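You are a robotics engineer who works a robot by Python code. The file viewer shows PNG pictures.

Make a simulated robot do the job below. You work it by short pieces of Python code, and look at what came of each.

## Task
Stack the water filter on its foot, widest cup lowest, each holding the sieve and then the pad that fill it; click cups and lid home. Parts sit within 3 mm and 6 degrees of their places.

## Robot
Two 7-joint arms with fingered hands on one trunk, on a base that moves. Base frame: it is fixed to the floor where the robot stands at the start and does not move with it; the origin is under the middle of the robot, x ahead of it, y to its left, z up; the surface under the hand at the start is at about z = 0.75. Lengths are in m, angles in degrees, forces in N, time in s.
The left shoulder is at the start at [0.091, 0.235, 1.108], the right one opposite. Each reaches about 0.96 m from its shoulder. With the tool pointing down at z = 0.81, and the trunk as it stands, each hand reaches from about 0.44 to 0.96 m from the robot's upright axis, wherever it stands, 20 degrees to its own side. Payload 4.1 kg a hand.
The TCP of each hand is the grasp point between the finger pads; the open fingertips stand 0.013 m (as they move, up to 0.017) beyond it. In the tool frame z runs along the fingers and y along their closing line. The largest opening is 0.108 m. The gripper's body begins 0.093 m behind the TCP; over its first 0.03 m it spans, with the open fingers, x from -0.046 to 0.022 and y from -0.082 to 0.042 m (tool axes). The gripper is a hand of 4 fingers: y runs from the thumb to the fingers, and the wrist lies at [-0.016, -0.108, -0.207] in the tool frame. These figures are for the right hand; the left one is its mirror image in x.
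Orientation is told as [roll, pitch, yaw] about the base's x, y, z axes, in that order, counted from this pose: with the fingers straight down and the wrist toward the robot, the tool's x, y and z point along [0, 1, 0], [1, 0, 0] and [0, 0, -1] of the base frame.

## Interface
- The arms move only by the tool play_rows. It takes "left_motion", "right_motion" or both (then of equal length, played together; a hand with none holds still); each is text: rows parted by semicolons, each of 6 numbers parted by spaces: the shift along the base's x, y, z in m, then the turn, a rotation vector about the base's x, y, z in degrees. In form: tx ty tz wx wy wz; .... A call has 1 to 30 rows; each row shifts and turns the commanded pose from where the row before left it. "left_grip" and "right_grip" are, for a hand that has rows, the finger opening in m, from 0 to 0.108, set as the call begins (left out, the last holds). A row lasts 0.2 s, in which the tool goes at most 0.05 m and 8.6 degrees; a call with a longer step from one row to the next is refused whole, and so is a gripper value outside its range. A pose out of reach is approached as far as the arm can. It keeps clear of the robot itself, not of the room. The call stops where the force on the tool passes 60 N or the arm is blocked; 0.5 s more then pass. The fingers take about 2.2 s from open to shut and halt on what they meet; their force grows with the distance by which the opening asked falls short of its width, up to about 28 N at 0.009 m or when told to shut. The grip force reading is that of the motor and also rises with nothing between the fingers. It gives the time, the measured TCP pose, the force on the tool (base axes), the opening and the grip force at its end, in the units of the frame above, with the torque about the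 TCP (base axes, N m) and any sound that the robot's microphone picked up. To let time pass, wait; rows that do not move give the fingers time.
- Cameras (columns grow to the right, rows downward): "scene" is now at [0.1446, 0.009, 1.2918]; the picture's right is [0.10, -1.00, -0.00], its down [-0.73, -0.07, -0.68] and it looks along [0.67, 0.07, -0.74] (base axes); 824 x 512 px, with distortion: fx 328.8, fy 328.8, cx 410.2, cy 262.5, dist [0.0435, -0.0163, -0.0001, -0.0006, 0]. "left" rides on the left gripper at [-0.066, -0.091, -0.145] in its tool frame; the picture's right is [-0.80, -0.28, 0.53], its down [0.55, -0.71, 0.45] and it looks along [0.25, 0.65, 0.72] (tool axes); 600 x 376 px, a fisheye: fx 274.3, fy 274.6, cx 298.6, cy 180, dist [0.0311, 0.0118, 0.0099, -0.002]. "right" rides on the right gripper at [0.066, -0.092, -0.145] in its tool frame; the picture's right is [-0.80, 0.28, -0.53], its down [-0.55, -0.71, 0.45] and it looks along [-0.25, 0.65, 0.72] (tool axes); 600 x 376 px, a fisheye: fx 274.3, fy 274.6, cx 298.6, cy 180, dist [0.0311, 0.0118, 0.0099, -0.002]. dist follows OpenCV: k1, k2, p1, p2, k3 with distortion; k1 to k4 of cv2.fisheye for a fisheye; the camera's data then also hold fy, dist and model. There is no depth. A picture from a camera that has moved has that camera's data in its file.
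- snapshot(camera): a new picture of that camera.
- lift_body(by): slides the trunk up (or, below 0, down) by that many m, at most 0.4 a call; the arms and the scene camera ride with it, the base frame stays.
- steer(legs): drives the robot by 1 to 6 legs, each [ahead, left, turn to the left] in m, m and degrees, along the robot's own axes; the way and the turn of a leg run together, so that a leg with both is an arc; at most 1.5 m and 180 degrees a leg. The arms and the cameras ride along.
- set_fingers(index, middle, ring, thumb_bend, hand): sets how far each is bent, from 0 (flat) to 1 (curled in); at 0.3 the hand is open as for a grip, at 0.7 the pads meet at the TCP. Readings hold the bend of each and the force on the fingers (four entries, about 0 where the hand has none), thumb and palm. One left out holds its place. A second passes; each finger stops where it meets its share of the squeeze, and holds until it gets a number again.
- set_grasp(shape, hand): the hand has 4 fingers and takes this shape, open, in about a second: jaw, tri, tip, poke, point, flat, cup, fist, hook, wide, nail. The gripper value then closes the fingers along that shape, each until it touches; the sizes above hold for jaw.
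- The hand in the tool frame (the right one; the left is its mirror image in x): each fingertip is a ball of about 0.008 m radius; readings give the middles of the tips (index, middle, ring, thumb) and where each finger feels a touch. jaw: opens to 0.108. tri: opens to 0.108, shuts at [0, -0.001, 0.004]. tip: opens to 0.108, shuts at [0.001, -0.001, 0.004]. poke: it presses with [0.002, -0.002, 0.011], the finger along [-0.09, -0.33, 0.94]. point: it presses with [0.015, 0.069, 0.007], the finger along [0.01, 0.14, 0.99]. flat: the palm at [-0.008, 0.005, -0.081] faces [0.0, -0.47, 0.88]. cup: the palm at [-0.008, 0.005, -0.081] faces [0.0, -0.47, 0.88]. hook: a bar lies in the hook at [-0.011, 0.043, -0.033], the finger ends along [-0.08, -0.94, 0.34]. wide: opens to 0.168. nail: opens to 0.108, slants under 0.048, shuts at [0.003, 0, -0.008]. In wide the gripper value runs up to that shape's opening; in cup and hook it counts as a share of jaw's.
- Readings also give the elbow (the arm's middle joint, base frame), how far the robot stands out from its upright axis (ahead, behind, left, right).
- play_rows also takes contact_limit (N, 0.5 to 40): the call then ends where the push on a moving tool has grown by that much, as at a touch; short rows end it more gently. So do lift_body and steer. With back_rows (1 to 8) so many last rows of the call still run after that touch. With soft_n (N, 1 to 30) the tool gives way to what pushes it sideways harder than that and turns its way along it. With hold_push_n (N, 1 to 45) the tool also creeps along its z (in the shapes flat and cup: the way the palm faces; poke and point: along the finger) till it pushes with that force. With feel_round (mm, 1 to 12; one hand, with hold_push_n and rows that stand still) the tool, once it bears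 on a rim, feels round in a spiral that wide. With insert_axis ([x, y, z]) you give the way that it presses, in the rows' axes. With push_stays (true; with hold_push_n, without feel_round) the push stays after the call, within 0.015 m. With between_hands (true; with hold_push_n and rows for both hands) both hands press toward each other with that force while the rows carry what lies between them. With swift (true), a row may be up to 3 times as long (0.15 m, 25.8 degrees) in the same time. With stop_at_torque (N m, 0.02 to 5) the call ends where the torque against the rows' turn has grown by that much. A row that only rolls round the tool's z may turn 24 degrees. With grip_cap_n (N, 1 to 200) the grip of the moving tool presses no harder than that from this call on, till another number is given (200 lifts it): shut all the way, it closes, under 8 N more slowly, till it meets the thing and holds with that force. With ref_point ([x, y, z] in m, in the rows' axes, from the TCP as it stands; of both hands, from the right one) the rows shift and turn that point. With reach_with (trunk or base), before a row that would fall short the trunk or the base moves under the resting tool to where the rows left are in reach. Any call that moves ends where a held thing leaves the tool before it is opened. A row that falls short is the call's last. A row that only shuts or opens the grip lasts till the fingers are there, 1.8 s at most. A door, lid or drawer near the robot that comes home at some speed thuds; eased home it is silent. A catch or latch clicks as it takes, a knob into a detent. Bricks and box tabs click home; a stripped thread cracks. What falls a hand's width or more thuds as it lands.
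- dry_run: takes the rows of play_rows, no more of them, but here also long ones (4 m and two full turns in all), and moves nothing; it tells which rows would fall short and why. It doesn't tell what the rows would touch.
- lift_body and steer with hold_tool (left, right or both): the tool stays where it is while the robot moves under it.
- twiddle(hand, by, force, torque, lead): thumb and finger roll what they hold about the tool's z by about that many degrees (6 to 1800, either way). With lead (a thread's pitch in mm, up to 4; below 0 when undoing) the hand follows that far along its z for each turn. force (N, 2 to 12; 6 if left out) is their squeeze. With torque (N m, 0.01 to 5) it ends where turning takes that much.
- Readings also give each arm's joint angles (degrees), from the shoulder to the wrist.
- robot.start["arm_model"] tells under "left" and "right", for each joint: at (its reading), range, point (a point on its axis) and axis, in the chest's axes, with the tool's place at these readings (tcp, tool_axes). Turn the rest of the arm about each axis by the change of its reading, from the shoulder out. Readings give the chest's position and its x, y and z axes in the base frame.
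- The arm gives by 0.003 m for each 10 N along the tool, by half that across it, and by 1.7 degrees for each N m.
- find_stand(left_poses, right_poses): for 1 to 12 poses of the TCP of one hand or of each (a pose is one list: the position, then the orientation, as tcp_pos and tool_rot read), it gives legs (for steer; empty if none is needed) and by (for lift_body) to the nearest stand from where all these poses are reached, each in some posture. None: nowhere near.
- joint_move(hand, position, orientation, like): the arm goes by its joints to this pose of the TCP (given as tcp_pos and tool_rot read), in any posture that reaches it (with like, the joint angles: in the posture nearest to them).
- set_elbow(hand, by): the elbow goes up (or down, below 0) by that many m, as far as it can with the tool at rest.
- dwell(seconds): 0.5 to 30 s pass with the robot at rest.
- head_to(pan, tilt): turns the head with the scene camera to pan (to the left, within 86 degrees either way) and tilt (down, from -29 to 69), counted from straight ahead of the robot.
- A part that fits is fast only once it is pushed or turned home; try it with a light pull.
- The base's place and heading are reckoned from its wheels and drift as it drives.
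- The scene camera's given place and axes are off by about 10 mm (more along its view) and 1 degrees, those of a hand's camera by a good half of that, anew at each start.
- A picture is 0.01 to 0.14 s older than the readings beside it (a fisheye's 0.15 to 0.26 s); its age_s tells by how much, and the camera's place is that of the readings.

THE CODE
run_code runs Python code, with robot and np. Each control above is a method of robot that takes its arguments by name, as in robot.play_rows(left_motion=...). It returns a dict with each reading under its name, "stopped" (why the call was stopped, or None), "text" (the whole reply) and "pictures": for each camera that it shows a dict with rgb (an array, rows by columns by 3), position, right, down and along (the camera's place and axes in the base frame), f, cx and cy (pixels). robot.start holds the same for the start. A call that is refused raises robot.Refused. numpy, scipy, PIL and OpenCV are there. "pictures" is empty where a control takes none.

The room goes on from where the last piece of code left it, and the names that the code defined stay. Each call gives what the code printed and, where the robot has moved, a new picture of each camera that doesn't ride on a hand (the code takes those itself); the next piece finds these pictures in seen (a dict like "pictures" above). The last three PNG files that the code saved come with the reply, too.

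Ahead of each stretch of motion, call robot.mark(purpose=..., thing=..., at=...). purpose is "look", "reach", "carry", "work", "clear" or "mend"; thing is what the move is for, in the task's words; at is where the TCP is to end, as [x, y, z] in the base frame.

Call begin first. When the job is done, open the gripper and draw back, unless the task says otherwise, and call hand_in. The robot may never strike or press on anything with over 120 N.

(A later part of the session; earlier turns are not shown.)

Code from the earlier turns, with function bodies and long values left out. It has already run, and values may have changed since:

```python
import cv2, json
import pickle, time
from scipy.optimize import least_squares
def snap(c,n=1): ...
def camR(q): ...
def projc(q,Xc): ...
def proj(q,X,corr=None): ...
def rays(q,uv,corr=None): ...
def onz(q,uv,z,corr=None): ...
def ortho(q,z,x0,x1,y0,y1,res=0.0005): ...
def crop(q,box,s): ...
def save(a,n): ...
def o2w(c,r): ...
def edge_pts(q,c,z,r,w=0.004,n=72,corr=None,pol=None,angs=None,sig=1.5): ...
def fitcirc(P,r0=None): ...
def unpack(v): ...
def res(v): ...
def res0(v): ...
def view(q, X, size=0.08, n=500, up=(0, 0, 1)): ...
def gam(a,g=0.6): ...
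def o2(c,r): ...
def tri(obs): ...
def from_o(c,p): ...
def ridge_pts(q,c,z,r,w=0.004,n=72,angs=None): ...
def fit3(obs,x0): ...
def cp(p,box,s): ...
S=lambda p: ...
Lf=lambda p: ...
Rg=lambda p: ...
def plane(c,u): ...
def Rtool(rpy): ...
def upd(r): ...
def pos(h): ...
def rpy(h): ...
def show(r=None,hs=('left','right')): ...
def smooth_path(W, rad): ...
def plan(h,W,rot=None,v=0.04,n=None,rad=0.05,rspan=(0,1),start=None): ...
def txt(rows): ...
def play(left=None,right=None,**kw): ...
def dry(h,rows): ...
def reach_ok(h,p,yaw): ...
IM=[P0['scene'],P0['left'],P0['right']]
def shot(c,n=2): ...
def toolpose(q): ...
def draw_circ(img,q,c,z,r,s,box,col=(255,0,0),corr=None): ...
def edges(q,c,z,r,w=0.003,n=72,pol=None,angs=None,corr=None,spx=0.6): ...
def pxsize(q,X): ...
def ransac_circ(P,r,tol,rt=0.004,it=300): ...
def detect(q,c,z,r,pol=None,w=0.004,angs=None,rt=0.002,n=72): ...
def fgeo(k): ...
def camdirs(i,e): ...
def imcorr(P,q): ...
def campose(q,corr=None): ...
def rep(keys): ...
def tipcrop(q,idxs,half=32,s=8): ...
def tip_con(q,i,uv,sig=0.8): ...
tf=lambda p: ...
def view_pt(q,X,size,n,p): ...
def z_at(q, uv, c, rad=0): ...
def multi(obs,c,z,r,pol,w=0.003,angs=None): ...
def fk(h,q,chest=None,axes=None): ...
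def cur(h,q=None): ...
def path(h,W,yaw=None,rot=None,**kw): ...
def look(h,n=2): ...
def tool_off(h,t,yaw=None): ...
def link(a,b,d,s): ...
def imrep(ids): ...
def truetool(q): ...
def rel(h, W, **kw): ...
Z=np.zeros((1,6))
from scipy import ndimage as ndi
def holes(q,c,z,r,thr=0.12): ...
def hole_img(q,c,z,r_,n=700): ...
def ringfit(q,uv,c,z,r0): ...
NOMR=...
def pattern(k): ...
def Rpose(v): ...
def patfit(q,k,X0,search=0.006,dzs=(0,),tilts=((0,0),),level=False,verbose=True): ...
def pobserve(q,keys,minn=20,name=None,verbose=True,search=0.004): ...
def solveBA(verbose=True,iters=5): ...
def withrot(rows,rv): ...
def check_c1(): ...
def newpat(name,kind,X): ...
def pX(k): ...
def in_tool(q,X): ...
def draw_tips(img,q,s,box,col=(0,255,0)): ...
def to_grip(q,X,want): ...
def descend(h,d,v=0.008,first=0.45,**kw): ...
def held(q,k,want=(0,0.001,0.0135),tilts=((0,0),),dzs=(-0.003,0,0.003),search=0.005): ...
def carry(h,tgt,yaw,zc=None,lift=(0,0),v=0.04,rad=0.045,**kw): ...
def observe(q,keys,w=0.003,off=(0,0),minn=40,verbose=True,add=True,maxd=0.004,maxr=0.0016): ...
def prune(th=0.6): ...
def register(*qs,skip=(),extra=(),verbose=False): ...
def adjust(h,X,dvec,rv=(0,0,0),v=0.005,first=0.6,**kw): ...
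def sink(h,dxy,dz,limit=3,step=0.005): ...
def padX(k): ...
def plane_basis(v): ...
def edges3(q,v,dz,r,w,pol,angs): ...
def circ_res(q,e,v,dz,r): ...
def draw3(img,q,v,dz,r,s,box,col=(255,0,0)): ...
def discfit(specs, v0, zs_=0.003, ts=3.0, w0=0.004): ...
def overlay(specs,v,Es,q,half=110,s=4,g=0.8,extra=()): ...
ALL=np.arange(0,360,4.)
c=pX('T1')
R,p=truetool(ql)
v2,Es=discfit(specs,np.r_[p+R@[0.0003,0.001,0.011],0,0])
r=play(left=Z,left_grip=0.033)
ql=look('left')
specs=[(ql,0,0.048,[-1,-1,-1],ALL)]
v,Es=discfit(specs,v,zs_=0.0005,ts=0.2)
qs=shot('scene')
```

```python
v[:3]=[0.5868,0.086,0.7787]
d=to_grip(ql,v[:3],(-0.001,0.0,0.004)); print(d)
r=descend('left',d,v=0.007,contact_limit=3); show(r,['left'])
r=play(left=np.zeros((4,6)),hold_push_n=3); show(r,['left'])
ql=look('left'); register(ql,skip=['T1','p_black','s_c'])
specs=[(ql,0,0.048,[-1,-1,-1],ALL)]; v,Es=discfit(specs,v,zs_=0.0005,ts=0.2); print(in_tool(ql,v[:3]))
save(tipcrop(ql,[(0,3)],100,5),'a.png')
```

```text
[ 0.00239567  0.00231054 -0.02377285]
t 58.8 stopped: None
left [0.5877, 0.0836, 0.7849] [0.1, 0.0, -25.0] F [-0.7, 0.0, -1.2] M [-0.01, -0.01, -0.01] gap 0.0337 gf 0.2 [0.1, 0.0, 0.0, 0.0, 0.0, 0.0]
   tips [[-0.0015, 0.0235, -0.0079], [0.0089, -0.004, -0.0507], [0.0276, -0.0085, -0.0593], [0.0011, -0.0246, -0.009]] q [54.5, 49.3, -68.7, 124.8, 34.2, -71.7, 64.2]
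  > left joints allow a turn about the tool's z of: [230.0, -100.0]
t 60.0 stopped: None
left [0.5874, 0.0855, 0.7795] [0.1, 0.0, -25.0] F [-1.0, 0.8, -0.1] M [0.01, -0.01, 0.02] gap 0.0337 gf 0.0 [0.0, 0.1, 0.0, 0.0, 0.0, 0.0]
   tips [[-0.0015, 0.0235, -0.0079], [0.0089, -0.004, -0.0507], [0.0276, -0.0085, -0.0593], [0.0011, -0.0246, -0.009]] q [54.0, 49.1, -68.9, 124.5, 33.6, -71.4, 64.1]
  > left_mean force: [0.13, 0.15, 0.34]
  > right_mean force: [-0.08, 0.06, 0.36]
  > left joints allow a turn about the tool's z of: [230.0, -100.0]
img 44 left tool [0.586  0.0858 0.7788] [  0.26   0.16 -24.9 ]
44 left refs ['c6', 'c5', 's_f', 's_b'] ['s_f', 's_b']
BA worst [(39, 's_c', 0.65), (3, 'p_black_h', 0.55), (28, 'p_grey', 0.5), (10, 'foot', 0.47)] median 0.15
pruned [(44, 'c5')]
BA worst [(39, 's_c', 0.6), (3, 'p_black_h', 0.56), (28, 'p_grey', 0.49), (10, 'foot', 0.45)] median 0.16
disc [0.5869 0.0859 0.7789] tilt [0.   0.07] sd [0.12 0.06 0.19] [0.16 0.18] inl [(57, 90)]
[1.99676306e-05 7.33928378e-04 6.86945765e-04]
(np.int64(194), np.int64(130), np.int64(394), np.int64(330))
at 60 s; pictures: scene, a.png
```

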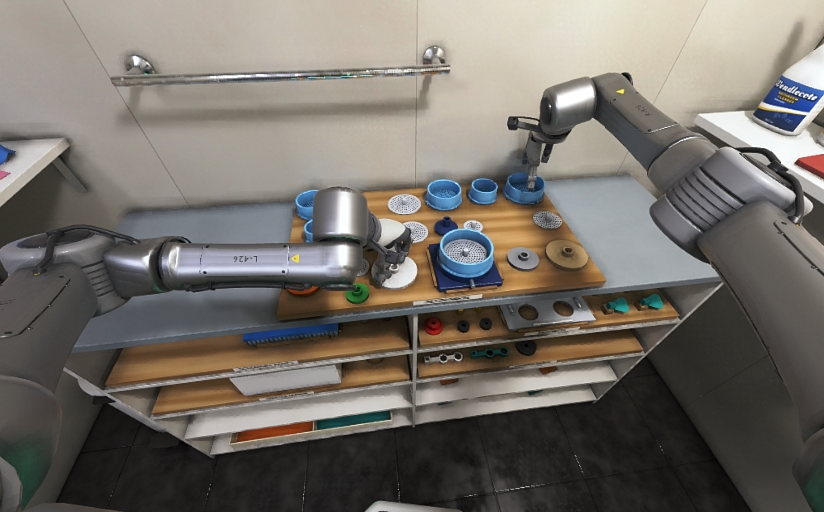

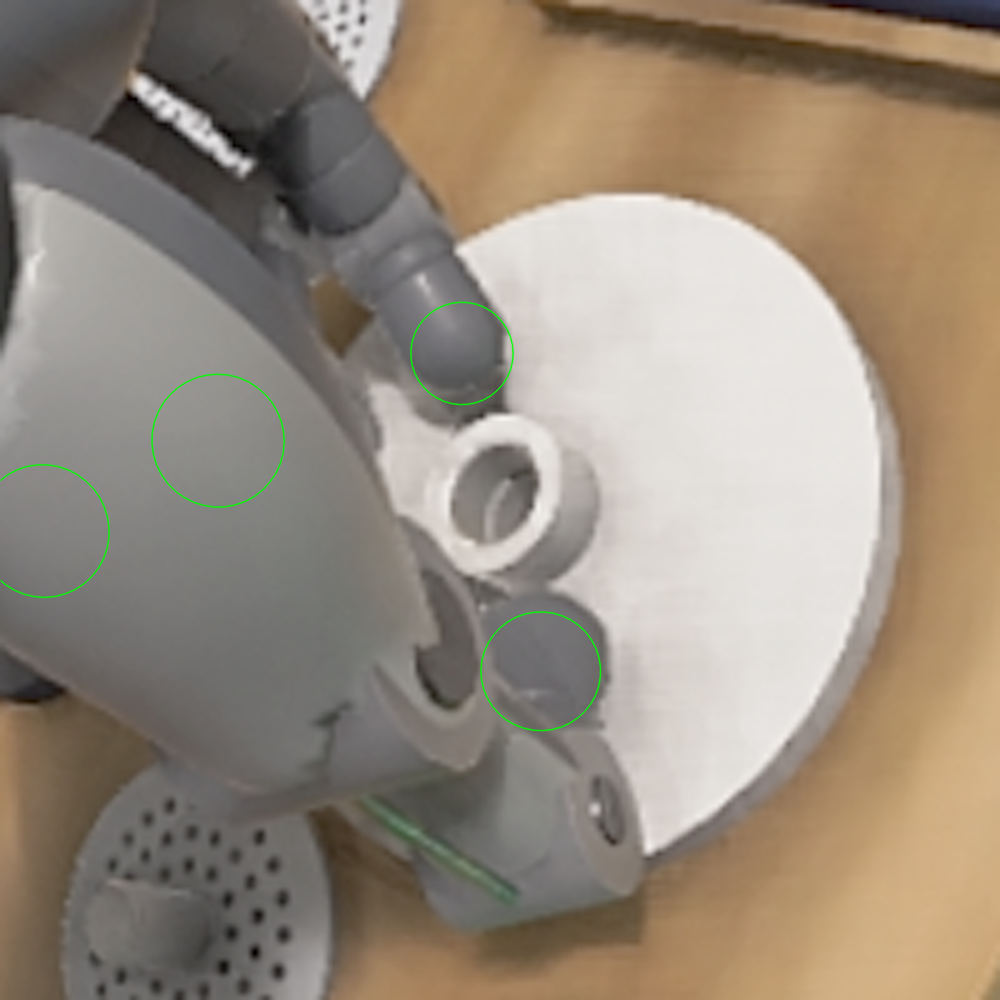

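```python
dx=tool_off('left',(0.0007,0.0005,0))
r=play(left=[np.r_[dx,0,0,0]]+[[0]*6]*4,hold_push_n=3); show(r,['left'])
if r['left_finger forces'][0]+r['left_finger forces'][4]>1.2:
    r=play(left=np.zeros((7,6)),left_grip=0.0,grip_cap_n=6,hold_push_n=3); show(r,['left'])
ql=look('left'); register(ql,skip=['T1','p_black','s_c'])
specs=[(ql,0,0.048,[-1,-1,-1],ALL)]; v,Es=discfit(specs,v,zs_=0.0005,ts=0.5); print(in_tool(ql,v[:3]))
save(tipcrop(ql,[(0,3)],100,5),'a.png')
```

```text
t 61.4 stopped: None
left [0.5892, 0.0845, 0.7789] [0.1, -0.1, -25.0] F [-0.7, 0.5, 3.0] M [-0.04, -0.03, 0.0] gap 0.0328 gf 0.0 [2.9, 0.1, 0.1, 0.0, 0.0, 0.0]
   tips [[-0.0015, 0.0235, -0.0079], [0.0089, -0.004, -0.0507], [0.0276, -0.0085, -0.0593], [0.0011, -0.0246, -0.009]] q [53.8, 49.0, -68.9, 124.1, 33.3, -71.0, 64.0]
  > left_mean force: [-0.05, 0.18, 3.28]
  > left_touch: [[-0.0055, 0.0209, 0.0016], -, -, -]
  > right_mean force: [0.06, -0.05, -0.24]
  > left joints allow a turn about the tool's z of: [230.0, -100.0]
t 63.7 stopped: None
left [0.5892, 0.0845, 0.7784] [0.1, -0.1, -25.0] F [-0.1, -0.7, 3.8] M [-0.01, -0.03, -0.02] gap 0.0174 gf 6.0 [6.3, 0.0, 0.0, 0.0, 4.7, 0.0]
   tips [[-0.0023, 0.0134, -0.0076], [0.0097, -0.003, -0.0609], [0.0266, -0.0049, -0.0675], [-0.0005, -0.0189, -0.0089]] q [53.8, 49.0, -68.9, 124.1, 33.4, -71.1, 64.0]
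  > left_mean force: [-0.08, -0.03, 2.83]
  > left_touch: [[-0.0028, 0.0092, -0.0053], -, -, [0.0006, -0.0123, -0.0077]]
  > right_mean force: [-0.06, -0.19, 0.17]
  > left joints allow a turn about the tool's z of: [230.0, -100.0]
img 45 left tool [0.5862 0.0861 0.7767] [  0.25   0.13 -24.94]
45 left refs ['c6', 's_f', 's_b'] ['s_f', 's_b']
BA worst [(39, 's_c', 0.65), (3, 'p_black_h', 0.55), (28, 'p_grey', 0.5), (10, 'foot', 0.47)] median 0.15
disc [0.5855 0.0867 0.7789] tilt [-0.08 -0.02] sd [0.09 0.05 0.15] [0.2  0.18] inl [(65, 90)]
[-0.00014109 -0.0018569  -0.00201252]
(np.int64(197), np.int64(133), np.int64(397), np.int64(333))
at 64 s; pictures: scene, a.png
```

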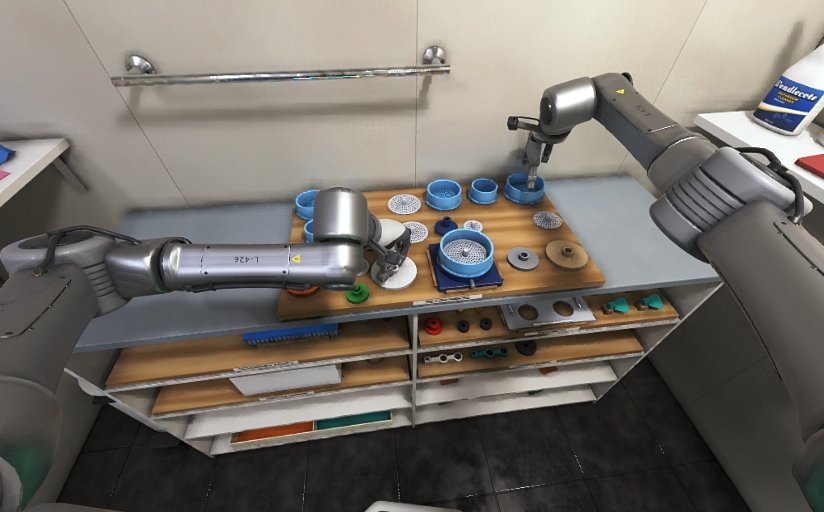

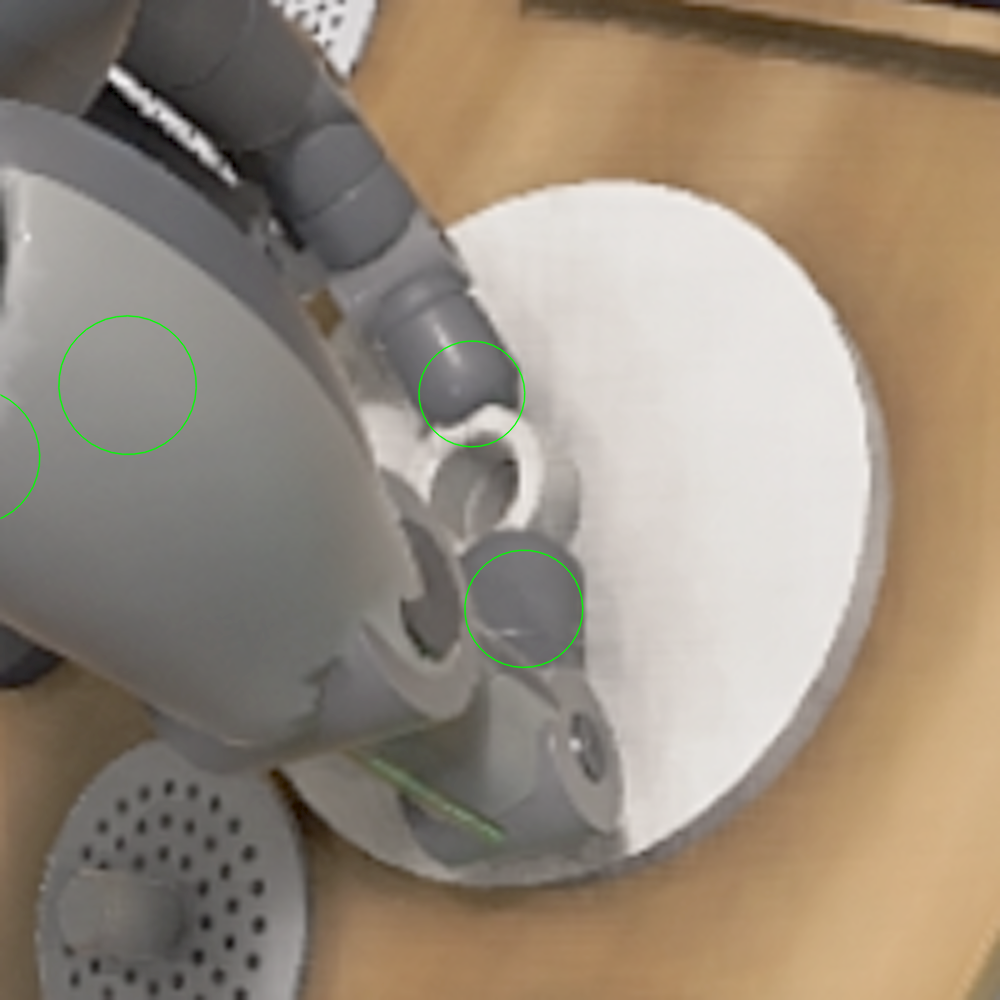

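```python
r=play(left=np.zeros((6,6)),hold_push_n=9); show(r,['left'])
ql=look('left'); register(ql,skip=['T1','p_black','s_c'])
specs=[(ql,0,0.048,[-1,-1,-1],ALL)]; v,Es=discfit(specs,v,zs_=0.0005,ts=0.5); print(in_tool(ql,v[:3]))
save(tipcrop(ql,[(0,3)],100,5),'a.png')
qs=shot('scene'); save(view(qs,(0.585,0.085,0.79),0.06,800),'b.png')
```

```text
t 65.3 stopped: None
left [0.5883, 0.0851, 0.7776] [0.1, -0.1, -24.9] F [-1.1, -0.9, 8.2] M [-0.04, 0.08, -0.01] gap 0.0194 gf 6.0 [10.4, 0.1, 0.0, 0.0, 9.7, 0.1]
   tips [[-0.003, 0.0132, -0.0095], [0.0087, -0.0037, -0.0638], [0.0269, -0.0049, -0.0698], [-0.0001, -0.0193, -0.01]] q [53.6, 48.9, -68.9, 123.9, 33.1, -70.8, 63.9]
  > left_mean force: [-0.11, 0.22, 7.66]
  > left_touch: [[-0.0047, 0.0085, -0.0045], -, -, [-0.0003, -0.014, -0.0054]]
  > right_mean force: [-0.01, -0.21, -0.15]
  > left joints allow a turn about the tool's z of: [230.0, -100.0]
img 46 left tool [0.5877 0.0871 0.7759] [ 2.200e-01 -1.000e-02 -2.495e+01]
46 left refs ['c6', 'c5', 's_f'] ['s_f', 's_b']
BA worst [(39, 's_c', 0.65), (3, 'p_black_h', 0.55), (28, 'p_grey', 0.5), (10, 'foot', 0.47)] median 0.15
disc [0.5856 0.0868 0.7789] tilt [-0.09 -0.04] sd [0.09 0.05 0.14] [0.17 0.16] inl [(66, 90)]
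[-0.00010695 -0.00206984 -0.00308228]
(np.int64(193), np.int64(133), np.int64(393), np.int64(333))
at 65 s; pictures: scene, a.png, b.png
```

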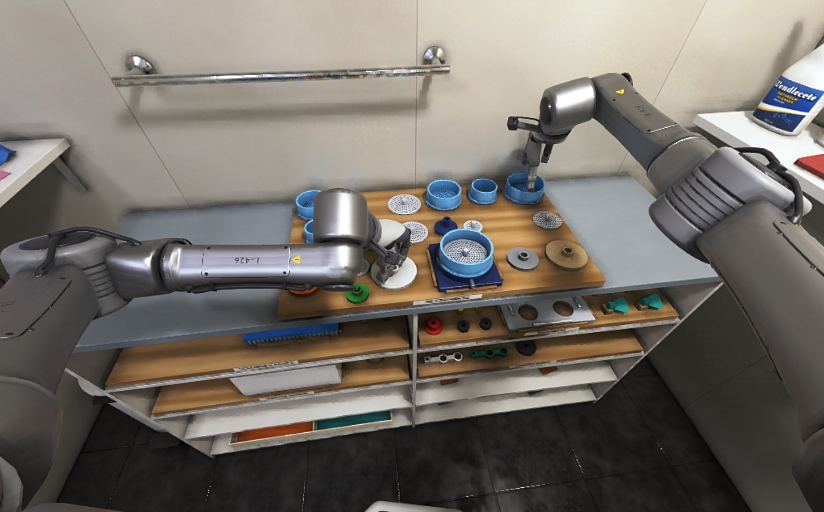

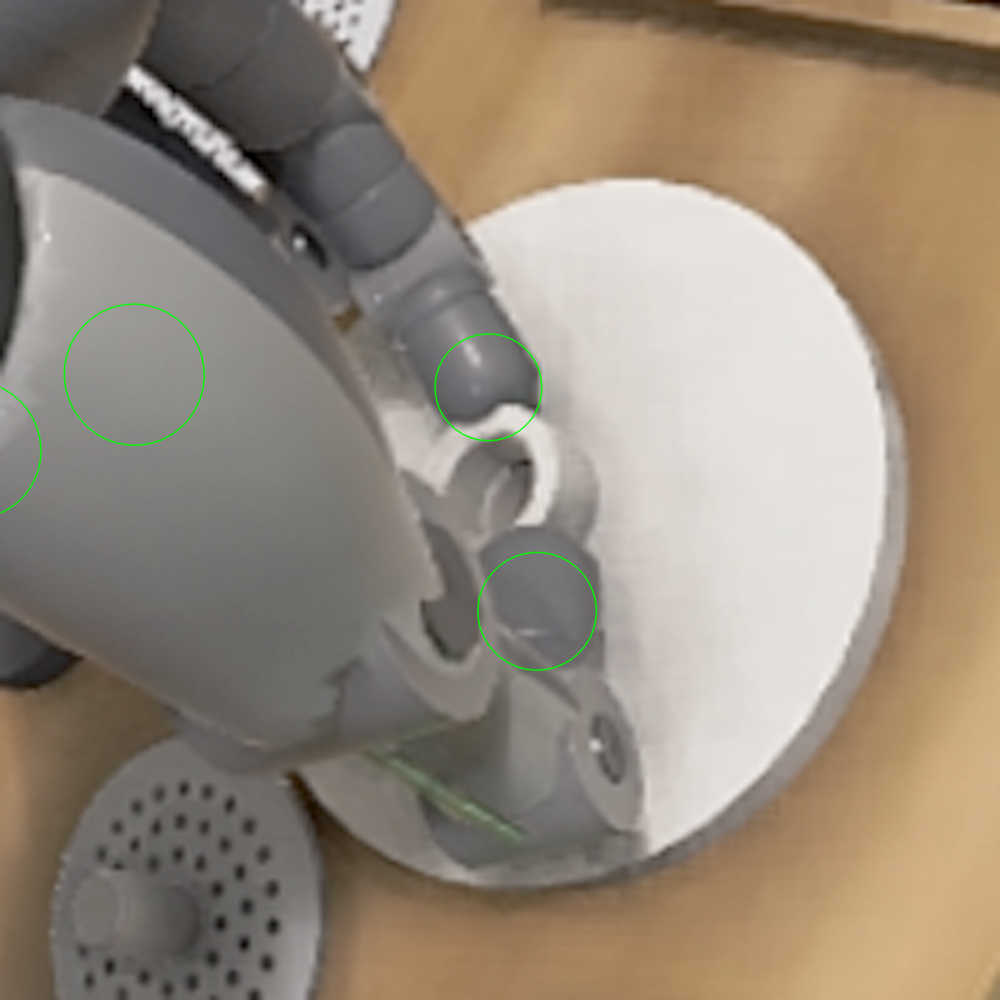

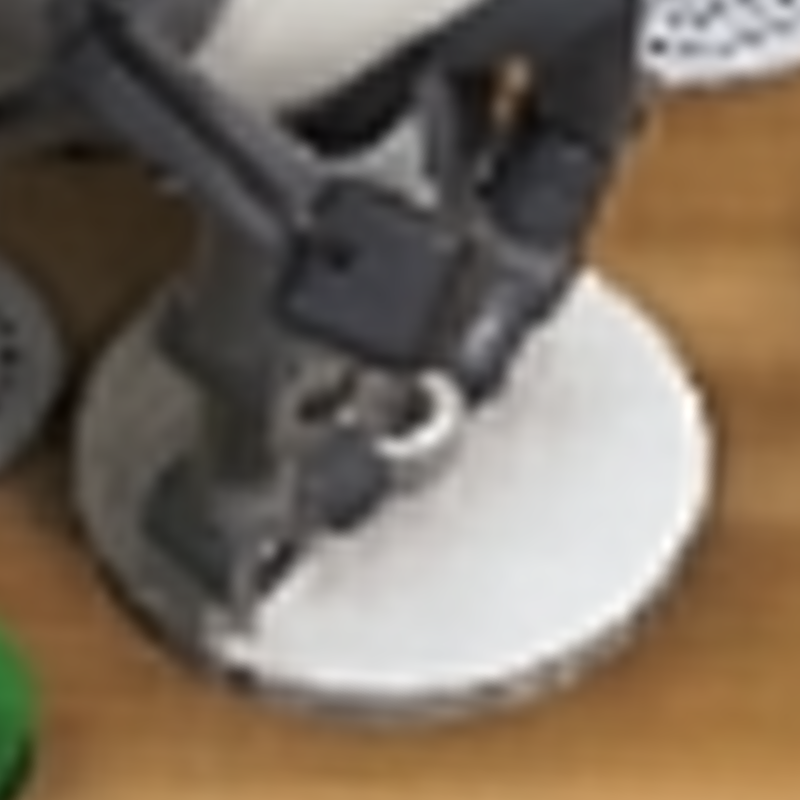

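```python
c=pX('T1')
robot.mark(purpose="carry",thing="white pad",at=[c[0],c[1],0.828])
r=play(left=[[0,0,0.008,0,0,0]]*4); show(r,['left'])
ql=look('left'); register(ql,skip=['T1','p_black','s_c'])
R,p=truetool(ql)
specs=[(ql,0,0.048,[-1,-1,-1],ALL)]; v2,Es=discfit(specs,np.r_[p+R@[0.0,-0.002,0.0],0,0],ts=6); print(in_tool(ql,v2[:3]))
save(overlay(specs,v2,Es,ql),'a.png')
```

```text
t 67.0 stopped: None
left [0.5895, 0.0852, 0.8056] [0.3, 0.1, -24.9] F [-0.9, 0.0, -0.5] M [-0.02, 0.0, 0.0] gap 0.0163 gf 3.0 [2.2, 0.1, 0.1, 0.0, 2.1, 0.1]
   tips [[-0.0024, 0.014, -0.0065], [0.0095, -0.0038, -0.0571], [0.0266, -0.0066, -0.0667], [0.0, -0.0196, -0.0094]] q [56.0, 49.9, -67.1, 125.9, 36.8, -73.1, 63.9]
  > left_touch: [[0.0001, 0.0076, -0.0071], -, -, [0.0012, -0.0118, -0.0093]]
  > left joints allow a turn about the tool's z of: [230.0, -100.0]
img 48 left tool [0.5881 0.0863 0.8044] [  0.33   0.22 -24.93]
48 left refs ['c6', 'c5', 's_f', 's_b', 'c3'] ['s_f', 's_b']
BA worst [(39, 's_c', 0.66), (3, 'p_black_h', 0.55), (28, 'p_grey', 0.5), (48, 's_b', 0.47)] median 0.16
disc [0.5851 0.0879 0.804 ] tilt [ 1.94 -2.47] sd [0.16 0.07 0.27] [0.27 0.29] inl [(51, 90)]
[-0.00043522 -0.00277136  0.0002414 ]
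at 67 s; pictures: scene, a.png
```

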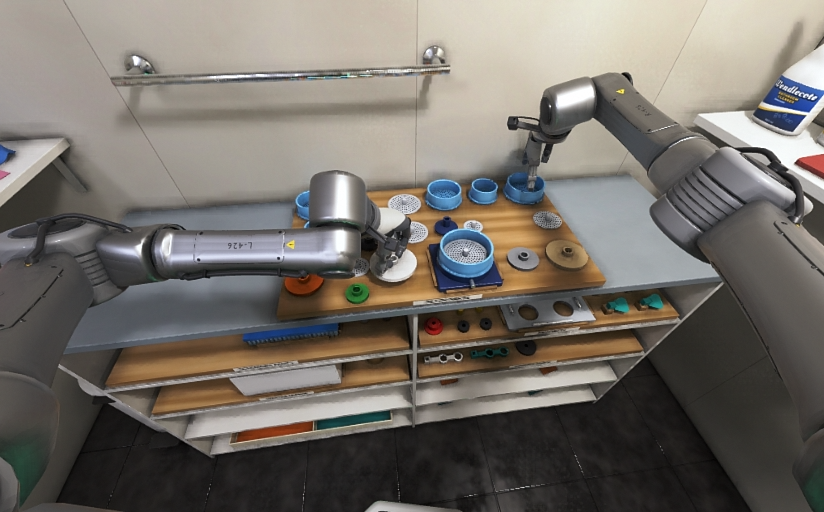

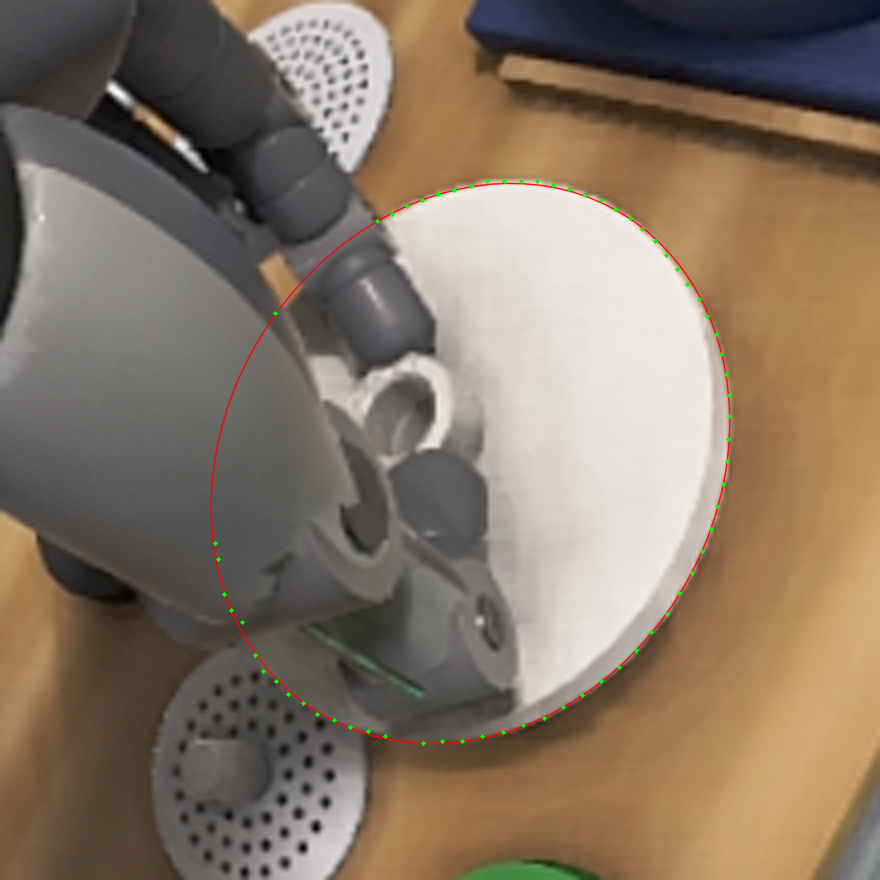

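```python
c=pX('T1'); tgt=np.r_[c[:2],0.852]-tool_off('left',(0,-0.003,0))
r=carry('left',tgt,-25,zc=0.868,rad=0.03,v=0.025,left_grip=0.0,grip_cap_n=7); show(r,['left'])
ql=look('left'); qs=shot('scene'); register(ql,qs,skip=['T1'])
save(crop(ql,(150,60,600,376),3),'a.png'); save(view(qs,(*c[:2],0.84),0.1,800),'b.png')
```

```text
t 70.4 stopped: None
left [0.6193, -0.063, 0.8515] [0.4, 0.1, -24.9] F [0.9, -0.3, 0.0] M [0.01, 0.0, 0.05] gap 0.0163 gf 3.2 [2.7, 0.0, 0.0, 0.0, 2.8, 0.0]
   tips [[-0.0023, 0.0128, -0.0079], [0.009, -0.0041, -0.0579], [0.0267, -0.006, -0.0663], [0.0, -0.0196, -0.0094]] q [69.9, 30.3, -69.0, 111.6, 41.4, -80.4, 68.8]
  > left_touch: [[-0.0016, 0.0074, -0.0079], -, -, [0.0012, -0.0132, -0.0088]]
  > left joints allow a turn about the tool's z of: [220.0, -110.0]
img 49 left tool [ 0.6189 -0.0626  0.8509] [  0.27   0.18 -24.94]
49 left refs ['p_tan', 'p_grey', 's_e', 's_a', 's_b', 'p_black', 'p_tan_h', 'p_grey_h', 'p_black_h'] ['s_e', 's_a', 's_b']
50 scene refs ['p_orange', 'p_tan', 'c6', 'p_grey', 's_e', 'p_green', 'c2', 's_f', 'p_black'] []
BA worst [(39, 's_c', 0.66), (3, 'p_black_h', 0.54), (50, 'c6', 0.49), (28, 'p_grey', 0.49)] median 0.15
at 70 s; pictures: scene, a.png, b.png
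```

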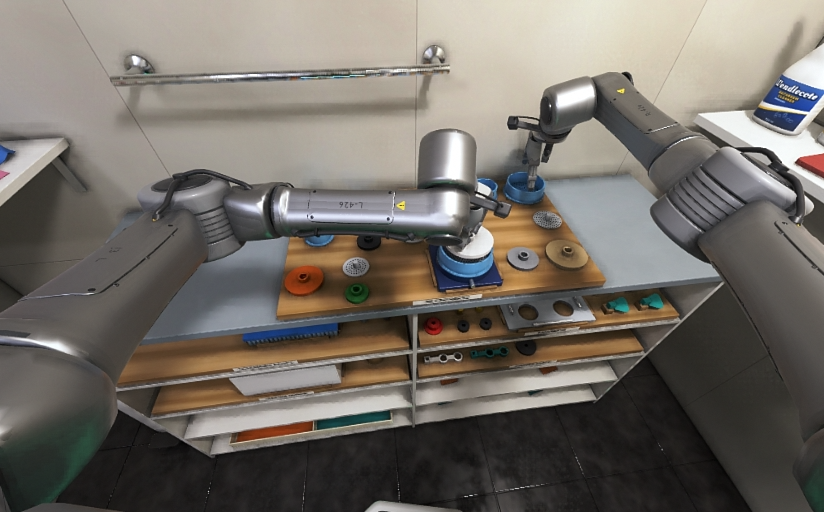

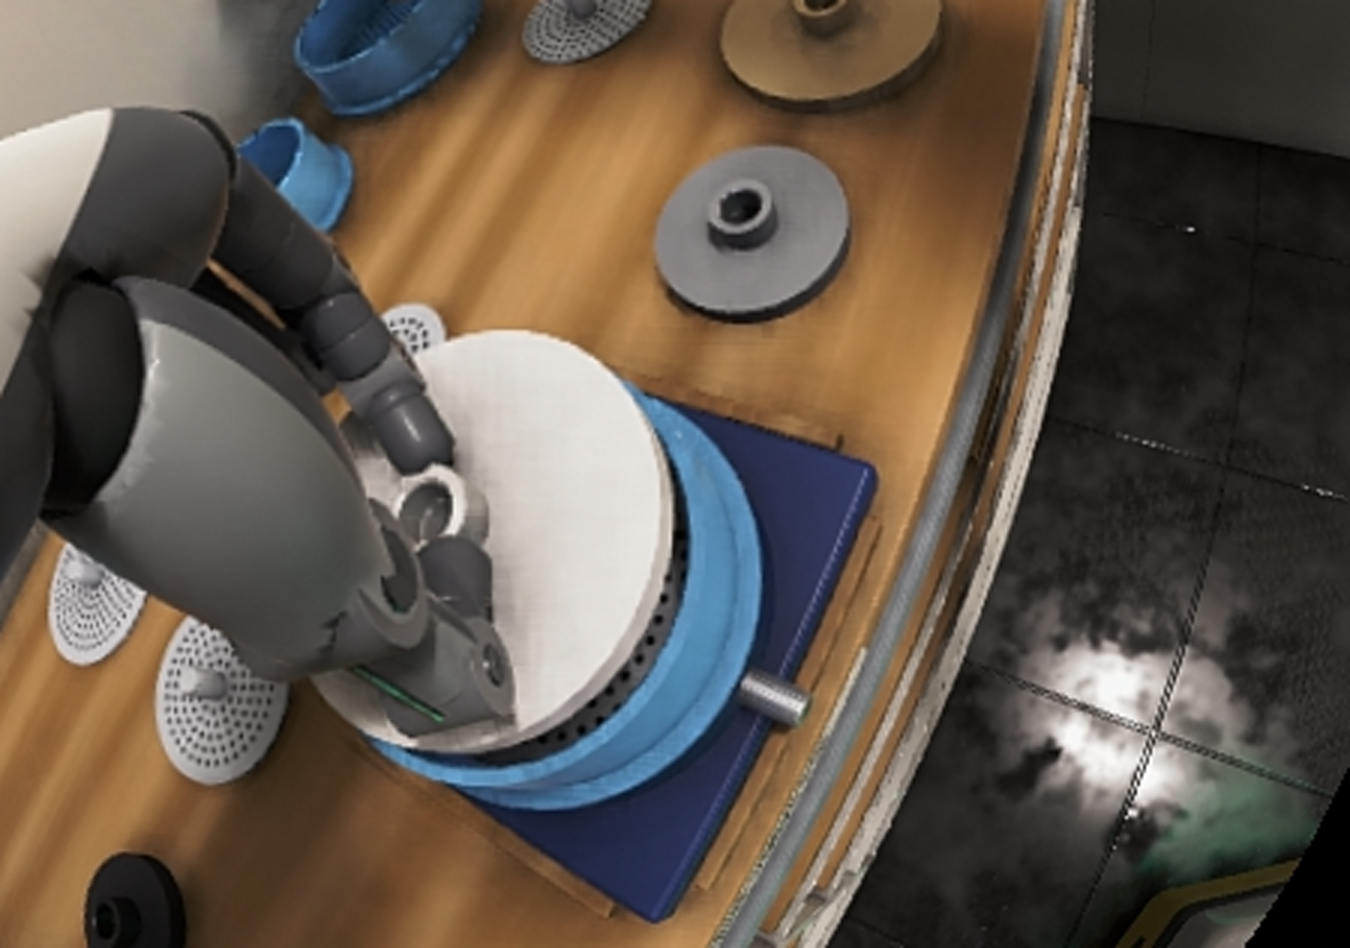

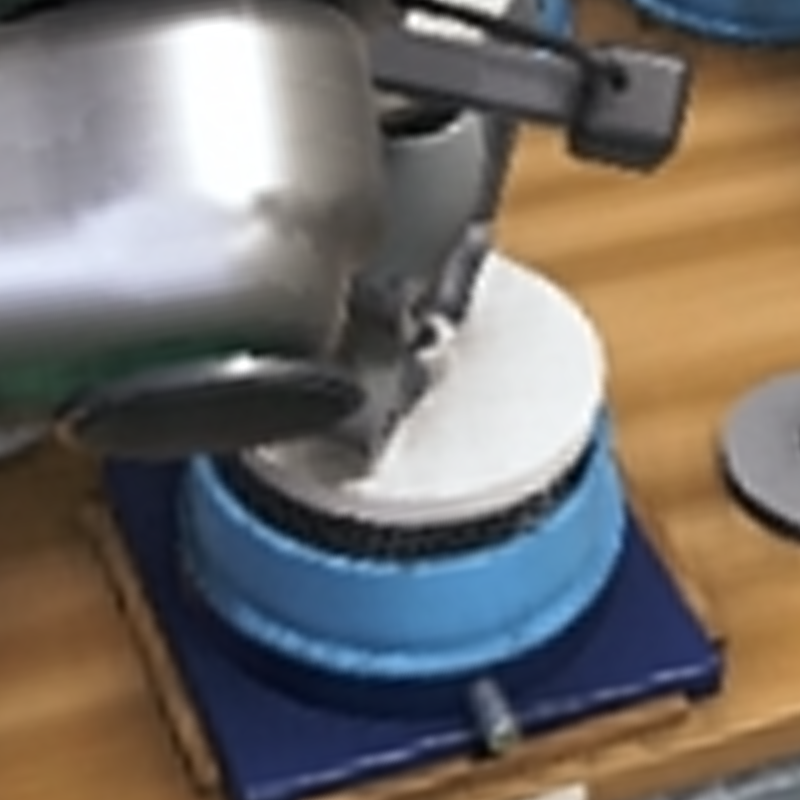

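```python
def arc(q,X,near,half=80,n=50):
    a0=np.degrees(np.arctan2(X[1]-q['position'][1],X[0]-q['position'][0]))+(180 if near else 0); return a0+np.linspace(-half,half,n)
def zfit(q,c,r,z0,pol,near=True,w=0.0012,half=55):
    v=np.r_[c[:2],z0,0,0]; e=edges3(q,v,0,r,w,pol,arc(q,c,near,half))
    s=least_squares(lambda z:circ_res(q,e,np.r_[c[:2],z[0],0,0],0,r)/0.3,[z0],loss='cauchy',x_scale=0.001); return round(float(s.x[0]),4),int((np.abs(s.fun)<1.5).sum())
for i,k in [(49,'p_grey'),(49,'p_tan'),(9,'p_grey'),(9,'p_tan')]:
    print(i,k,'top',zfit(IM[i],padX(k),NOMR[k],0.7787,[-1,-1,-1]),'bottom',zfit(IM[i],padX(k),NOMR[k],0.772,[1,0.5,0]))
for i in (45,46): print(i,'top',zfit(IM[i],np.array([0.5856,0.0868]),0.048,0.7787,[-1,-1,-1]),'bottom',zfit(IM[i],np.array([0.5856,0.0868]),0.048,0.772,[0,-0.3,-1]))
```

```text
49 p_grey top (0.779, 50) bottom (0.7713, 50)
49 p_tan top (0.779, 50) bottom (0.7714, 30)
9 p_grey top (0.7788, 50) bottom (0.7712, 50)
9 p_tan top (0.779, 50) bottom (0.7714, 49)
45 top (0.7788, 50) bottom (0.7713, 34)
46 top (0.7789, 49) bottom (0.7713, 35)
at 70 s; pictures: none, as the robot has not moved
```

```python
PT=0.0076; HUBH=0.0092
def gradimg(q,sg=0.8):
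    key='_g%.1f'%sg
    if key not in q:
        im=np.sqrt(q['img'].clip(0)+5)*16
        q[key]=np.stack([ndi.gaussian_filter(im,(sg,sg,0),order=(0,1,0)),ndi.gaussian_filter(im,(sg,sg,0),order=(1,0,0))],-1).astype(np.float32).reshape(im.shape[0],im.shape[1],6)
    return q[key]
def energy(specs,v,sg):
    Rt=plane_basis(v); tot=0
    for q,dz,r,pol,angs in specs:
        a=np.radians(angs); cs=np.c_[np.cos(a),np.sin(a)]
        uv=proj(q,np.c_[r*cs,np.full(len(a),dz)]@Rt.T+v[:3]); tg=np.gradient(uv,axis=0); nr=np.c_[tg[:,1],-tg[:,0]]; nr/=np.linalg.norm(nr,axis=1)[:,None]+1e-9
        G=gradimg(q,sg); m1=uv[:,:1].astype(np.float32); m2=uv[:,1:].astype(np.float32)
        g=np.concatenate([cv2.remap(G[...,:3],m1,m2,cv2.INTER_LINEAR),cv2.remap(G[...,3:],m1,m2,cv2.INTER_LINEAR)],-1).reshape(-1,3,2)
        gn=np.linalg.norm((g*nr[:,None,:]).sum(2),axis=1); gt=np.linalg.norm((g*np.c_[-nr[:,1],nr[:,0]][:,None,:]).sum(2),axis=1)
        tot+=np.sqrt(np.maximum(gn-1.5*gt,0)+0.5).sum()
    return tot
from scipy.optimize import minimize
def coarse(specs,v0,sp=(0.002,0.002,0.002,3,3),n=400):
    rng=np.random.default_rng(1); sc=np.array([sp[0],sp[1],sp[2],np.radians(sp[3]),np.radians(sp[4])]); v0=np.array(v0,float)
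    C=rng.normal(size=(n,5)); C[0]=0; E_=np.array([energy(specs,v0+c*sc,1.2)-1.0*(c**2).sum() for c in C]); best=[]
    for i in np.argsort(-E_)[:5]:
        x=C[i]
        for sg in (1.2,0.7):
            s=minimize(lambda c:-energy(specs,v0+c*sc,sg)+1.0*(c**2).sum(),x,method='Nelder-Mead',options=dict(maxfev=220,xatol=0.02,fatol=0.1,initial_simplex=x+np.vstack([np.zeros(5),0.3*np.eye(5)]))); x=s.x
        best.append((s.fun,x))
    best.sort(key=lambda b:b[0]); return v0+best[0][1]*sc
def padspecs(k,X,qs_):
    sp=[]
    for q in qs_:
        sp+=[(q,0,NOMR[k],None,ALL),(q,-PT,NOMR[k],None,arc(q,X,True,70,36))]
        if q['cam']!='scene': sp+=[(q,HUBH,0.007,None,np.arange(0,360,10.))]
    return sp
def discfit2(specs,v0,zs_=0.004,ts=5.0):
    v0=np.array(v0,float); v=v0.copy()
    for sc in (0.5,0.3,0.3):
        Es=[edges3(q,v,dz,r,1.7*pxsize(q,v[:3]),pol,angs) for q,dz,r,pol,angs in specs]
        def f(x): return np.r_[np.concatenate([circ_res(q,e,x,dz,r)/sc for (q,dz,r,_,_),e in zip(specs,Es) if len(e)]),(x[2]-v0[2])/zs_,(x[3:5]-v0[3:5])/np.radians(ts)]
        s=least_squares(f,v,loss='cauchy',x_scale=[.001,.001,.001,.02,.02]); v=s.x
    sd=np.sqrt(np.diag(np.linalg.inv(s.jac.T@s.jac+1e-9*np.eye(5))))
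    print('disc',v[:3].round(4),'tilt',np.degrees(v[3:5]).round(2),'sd',(sd[:3]*1000).round(2),np.degrees(sd[3:]).round(2),'inl',[(int((np.abs(circ_res(q,e,v,dz,r))<0.5).sum()) if len(e) else 0,len(a)) for (q,dz,r,_,a),e in zip(specs,Es)])
    return v,Es
def heldpad(k,qs_,want=(0,-0.002,-0.001),v0=None,sp=(0.0015,0.0015,0.0015,2.5,2.5),fn='a.png'):
    q=qs_[0]; R,p=truetool(q)
    if v0 is None: v0=np.r_[p+R@np.array(want),0,0]
    specs=padspecs(k,v0,qs_); v=coarse(specs,v0,sp); v,Es=discfit2(specs,v); print('   in tool',(R.T@(v[:3]-p)*1000).round(1))
    ims=[]
    for qq in qs_:
        half=int(min(110,max(30,(NOMR[k]+0.022)/pxsize(qq,v[:3])))); ims.append(cv2.resize(overlay(specs,v,Es,qq,half,max(3,round(400/half)),0.7),(800,800)))
    save(np.hstack(ims),fn); return v
t0=time.time(); v=heldpad('p_white',[ql,qs]); v1=heldpad('p_white',[ql],fn='b.png'); print(time.time()-t0,pX('T1'))
```

```text
disc [ 0.6178 -0.0614  0.8518] tilt [-0.19  0.59] sd [0.07 0.04 0.11] [0.16 0.12] inl [(68, 90), (32, 36), (23, 36), (67, 90), (33, 36)]
   in tool [ 0.3 -1.7 -1.2]
disc [ 0.6178 -0.0614  0.8518] tilt [-0.09  0.62] sd [0.08 0.04 0.13] [0.18 0.15] inl [(66, 90), (32, 36), (23, 36)]
   in tool [ 0.3 -1.7 -1.3]
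63.73773550987244 [ 0.61809523 -0.05889387  0.80433672]
at 70 s; pictures: a.png, b.png
```

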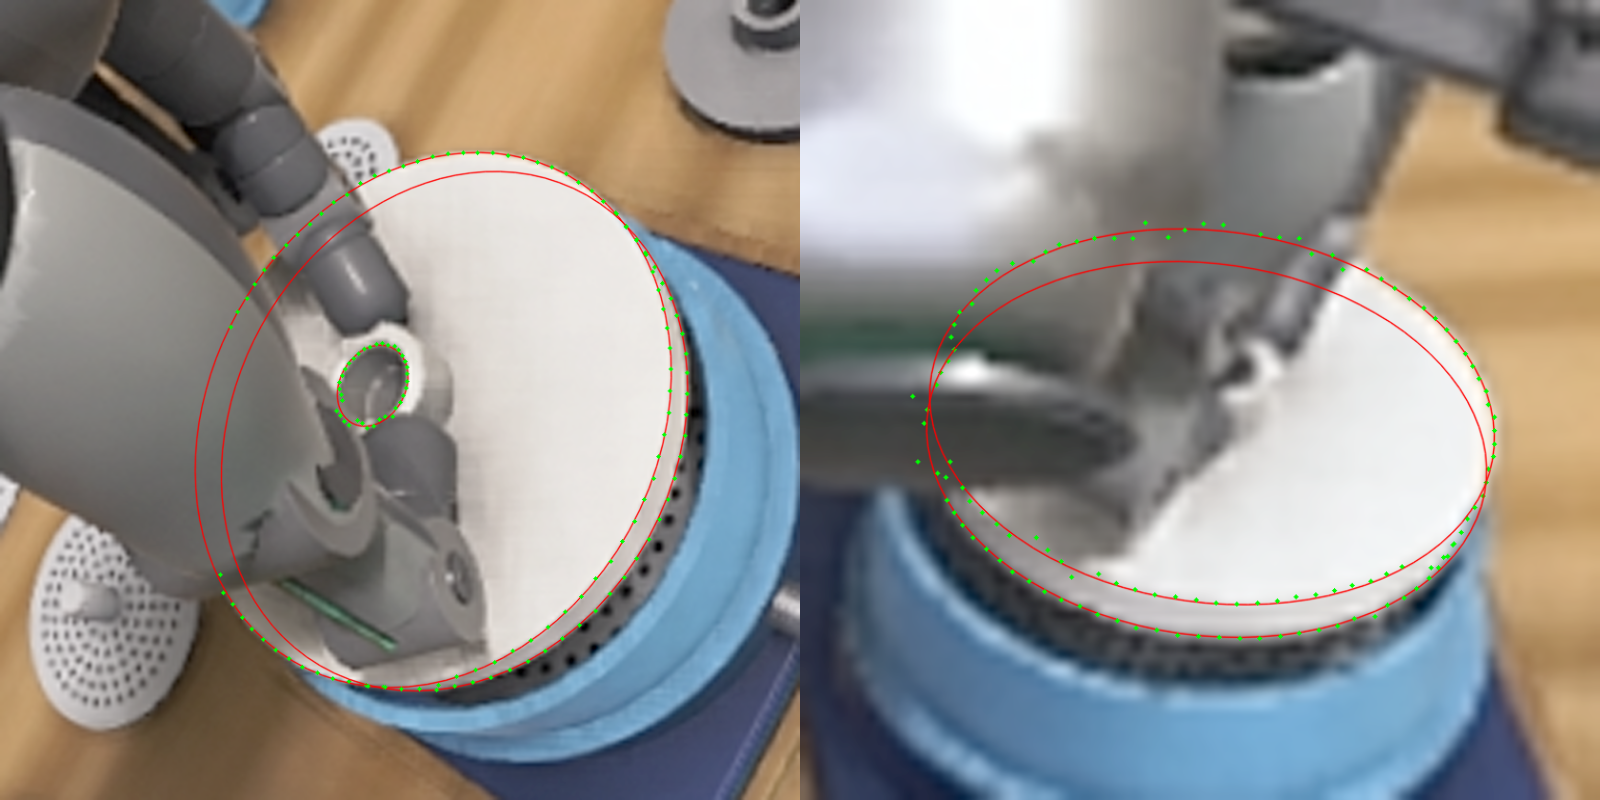

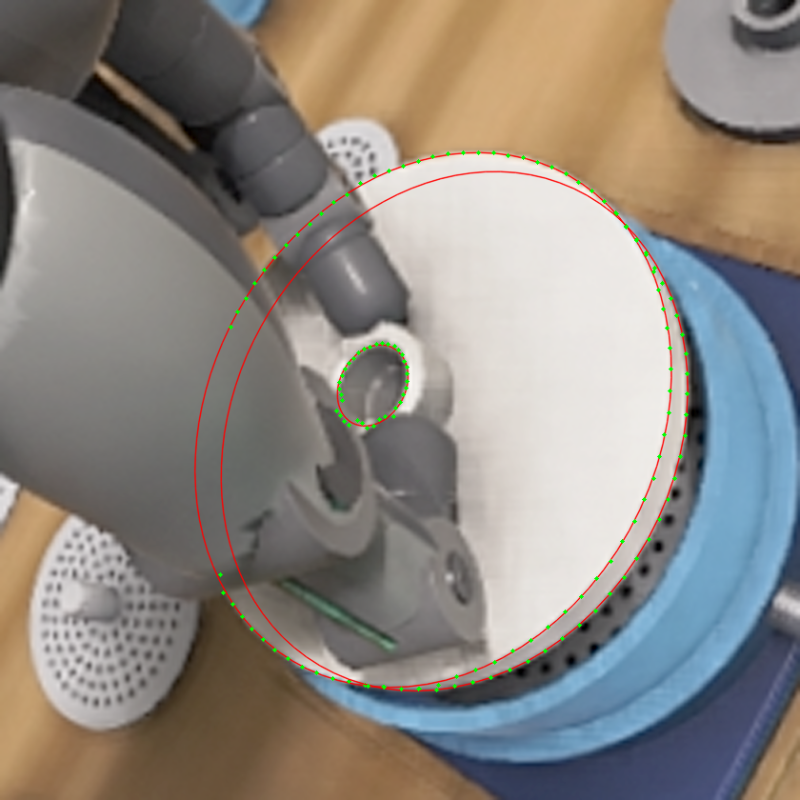

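```python
def gradimg(q,sg=0.8):
    key='_gg%.1f'%sg
    if key not in q:
        im=np.sqrt(q['img'].clip(0)+5)*16
        q[key]=[np.ascontiguousarray(ndi.gaussian_filter(im,(sg,sg,0),order=o).astype(np.float32)) for o in ((0,1,0),(1,0,0))]
    return q[key]
def energy(specs,v,sg):
    Rt=plane_basis(v); tot=0
    for q,dz,r,pol,angs in specs:
        a=np.radians(angs); Rc,tc=q['_pose']
        uv=projc(q,(np.c_[r*np.cos(a),r*np.sin(a),np.full(len(a),dz)]@Rt.T+v[:3]-tc)@Rc); tg=np.gradient(uv,axis=0); tg/=np.linalg.norm(tg,axis=1)[:,None]+1e-9
        G=gradimg(q,sg); m1=uv[:,:1].astype(np.float32); m2=uv[:,1:].astype(np.float32)
        gx=cv2.remap(G[0],m1,m2,cv2.INTER_LINEAR)[:,0]; gy=cv2.remap(G[1],m1,m2,cv2.INTER_LINEAR)[:,0]
        gn=np.linalg.norm(gx*tg[:,1:]-gy*tg[:,:1],axis=1); gt=np.linalg.norm(gx*tg[:,:1]+gy*tg[:,1:],axis=1)
        tot+=np.sqrt(np.maximum(gn-1.5*gt,0)+0.5).sum()
    return tot
_coarse=coarse
def coarse(specs,v0,sp=(0.002,0.002,0.002,3,3),n=400):
    for s in specs: s[0]['_pose']=campose(s[0])
    return _coarse(specs,v0,sp,n)
tg=np.array([0.6177,-0.0588])
r=adjust('left',v[:3],np.r_[tg-v[:2],-0.0095]); show(r,['left'])
ql=look('left'); register(ql,skip=['T1'])
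t0=time.time(); v=heldpad('p_white',[ql],want=(0.0003,-0.0017,-0.0012)); print(time.time()-t0,pX('T1'))
```

```text
t 71.1 stopped: None
left [0.6206, -0.0595, 0.842] [0.4, 0.1, -24.9] F [0.3, 0.6, -0.4] M [0.01, 0.01, 0.03] gap 0.0163 gf 2.8 [2.8, 0.0, 0.0, 0.0, 2.8, 0.0]
   tips [[-0.0023, 0.0128, -0.0079], [0.009, -0.0041, -0.0579], [0.0267, -0.006, -0.0663], [0.0, -0.0196, -0.0094]] q [69.0, 30.6, -69.5, 111.4, 40.6, -79.7, 68.5]
  > left_touch: [[-0.001, 0.0084, -0.0081], -, -, [0.0011, -0.013, -0.0089]]
  > left joints allow a turn about the tool's z of: [220.0, -110.0]
img 51 left tool [ 0.6188 -0.058   0.8426] [  0.36   0.19 -24.85]
51 left refs ['p_tan', 'p_grey', 's_e', 's_a', 's_b', 's_c', 'p_black', 'p_tan_h', 'p_grey_h', 'p_black_h'] ['s_e', 's_a', 's_b']
BA worst [(39, 's_c', 0.67), (3, 'p_black_h', 0.54), (28, 'p_grey', 0.49), (50, 'c6', 0.49)] median 0.16
disc [ 0.618  -0.0582  0.8453] tilt [0.01 0.62] sd [0.08 0.05 0.13] [0.18 0.15] inl [(66, 90), (33, 36), (24, 36)]
   in tool [ 0.2 -1.7 -1.4]
1.983339786529541 [ 0.61808707 -0.05887235  0.80431068]
at 71 s; pictures: scene, a.png
```

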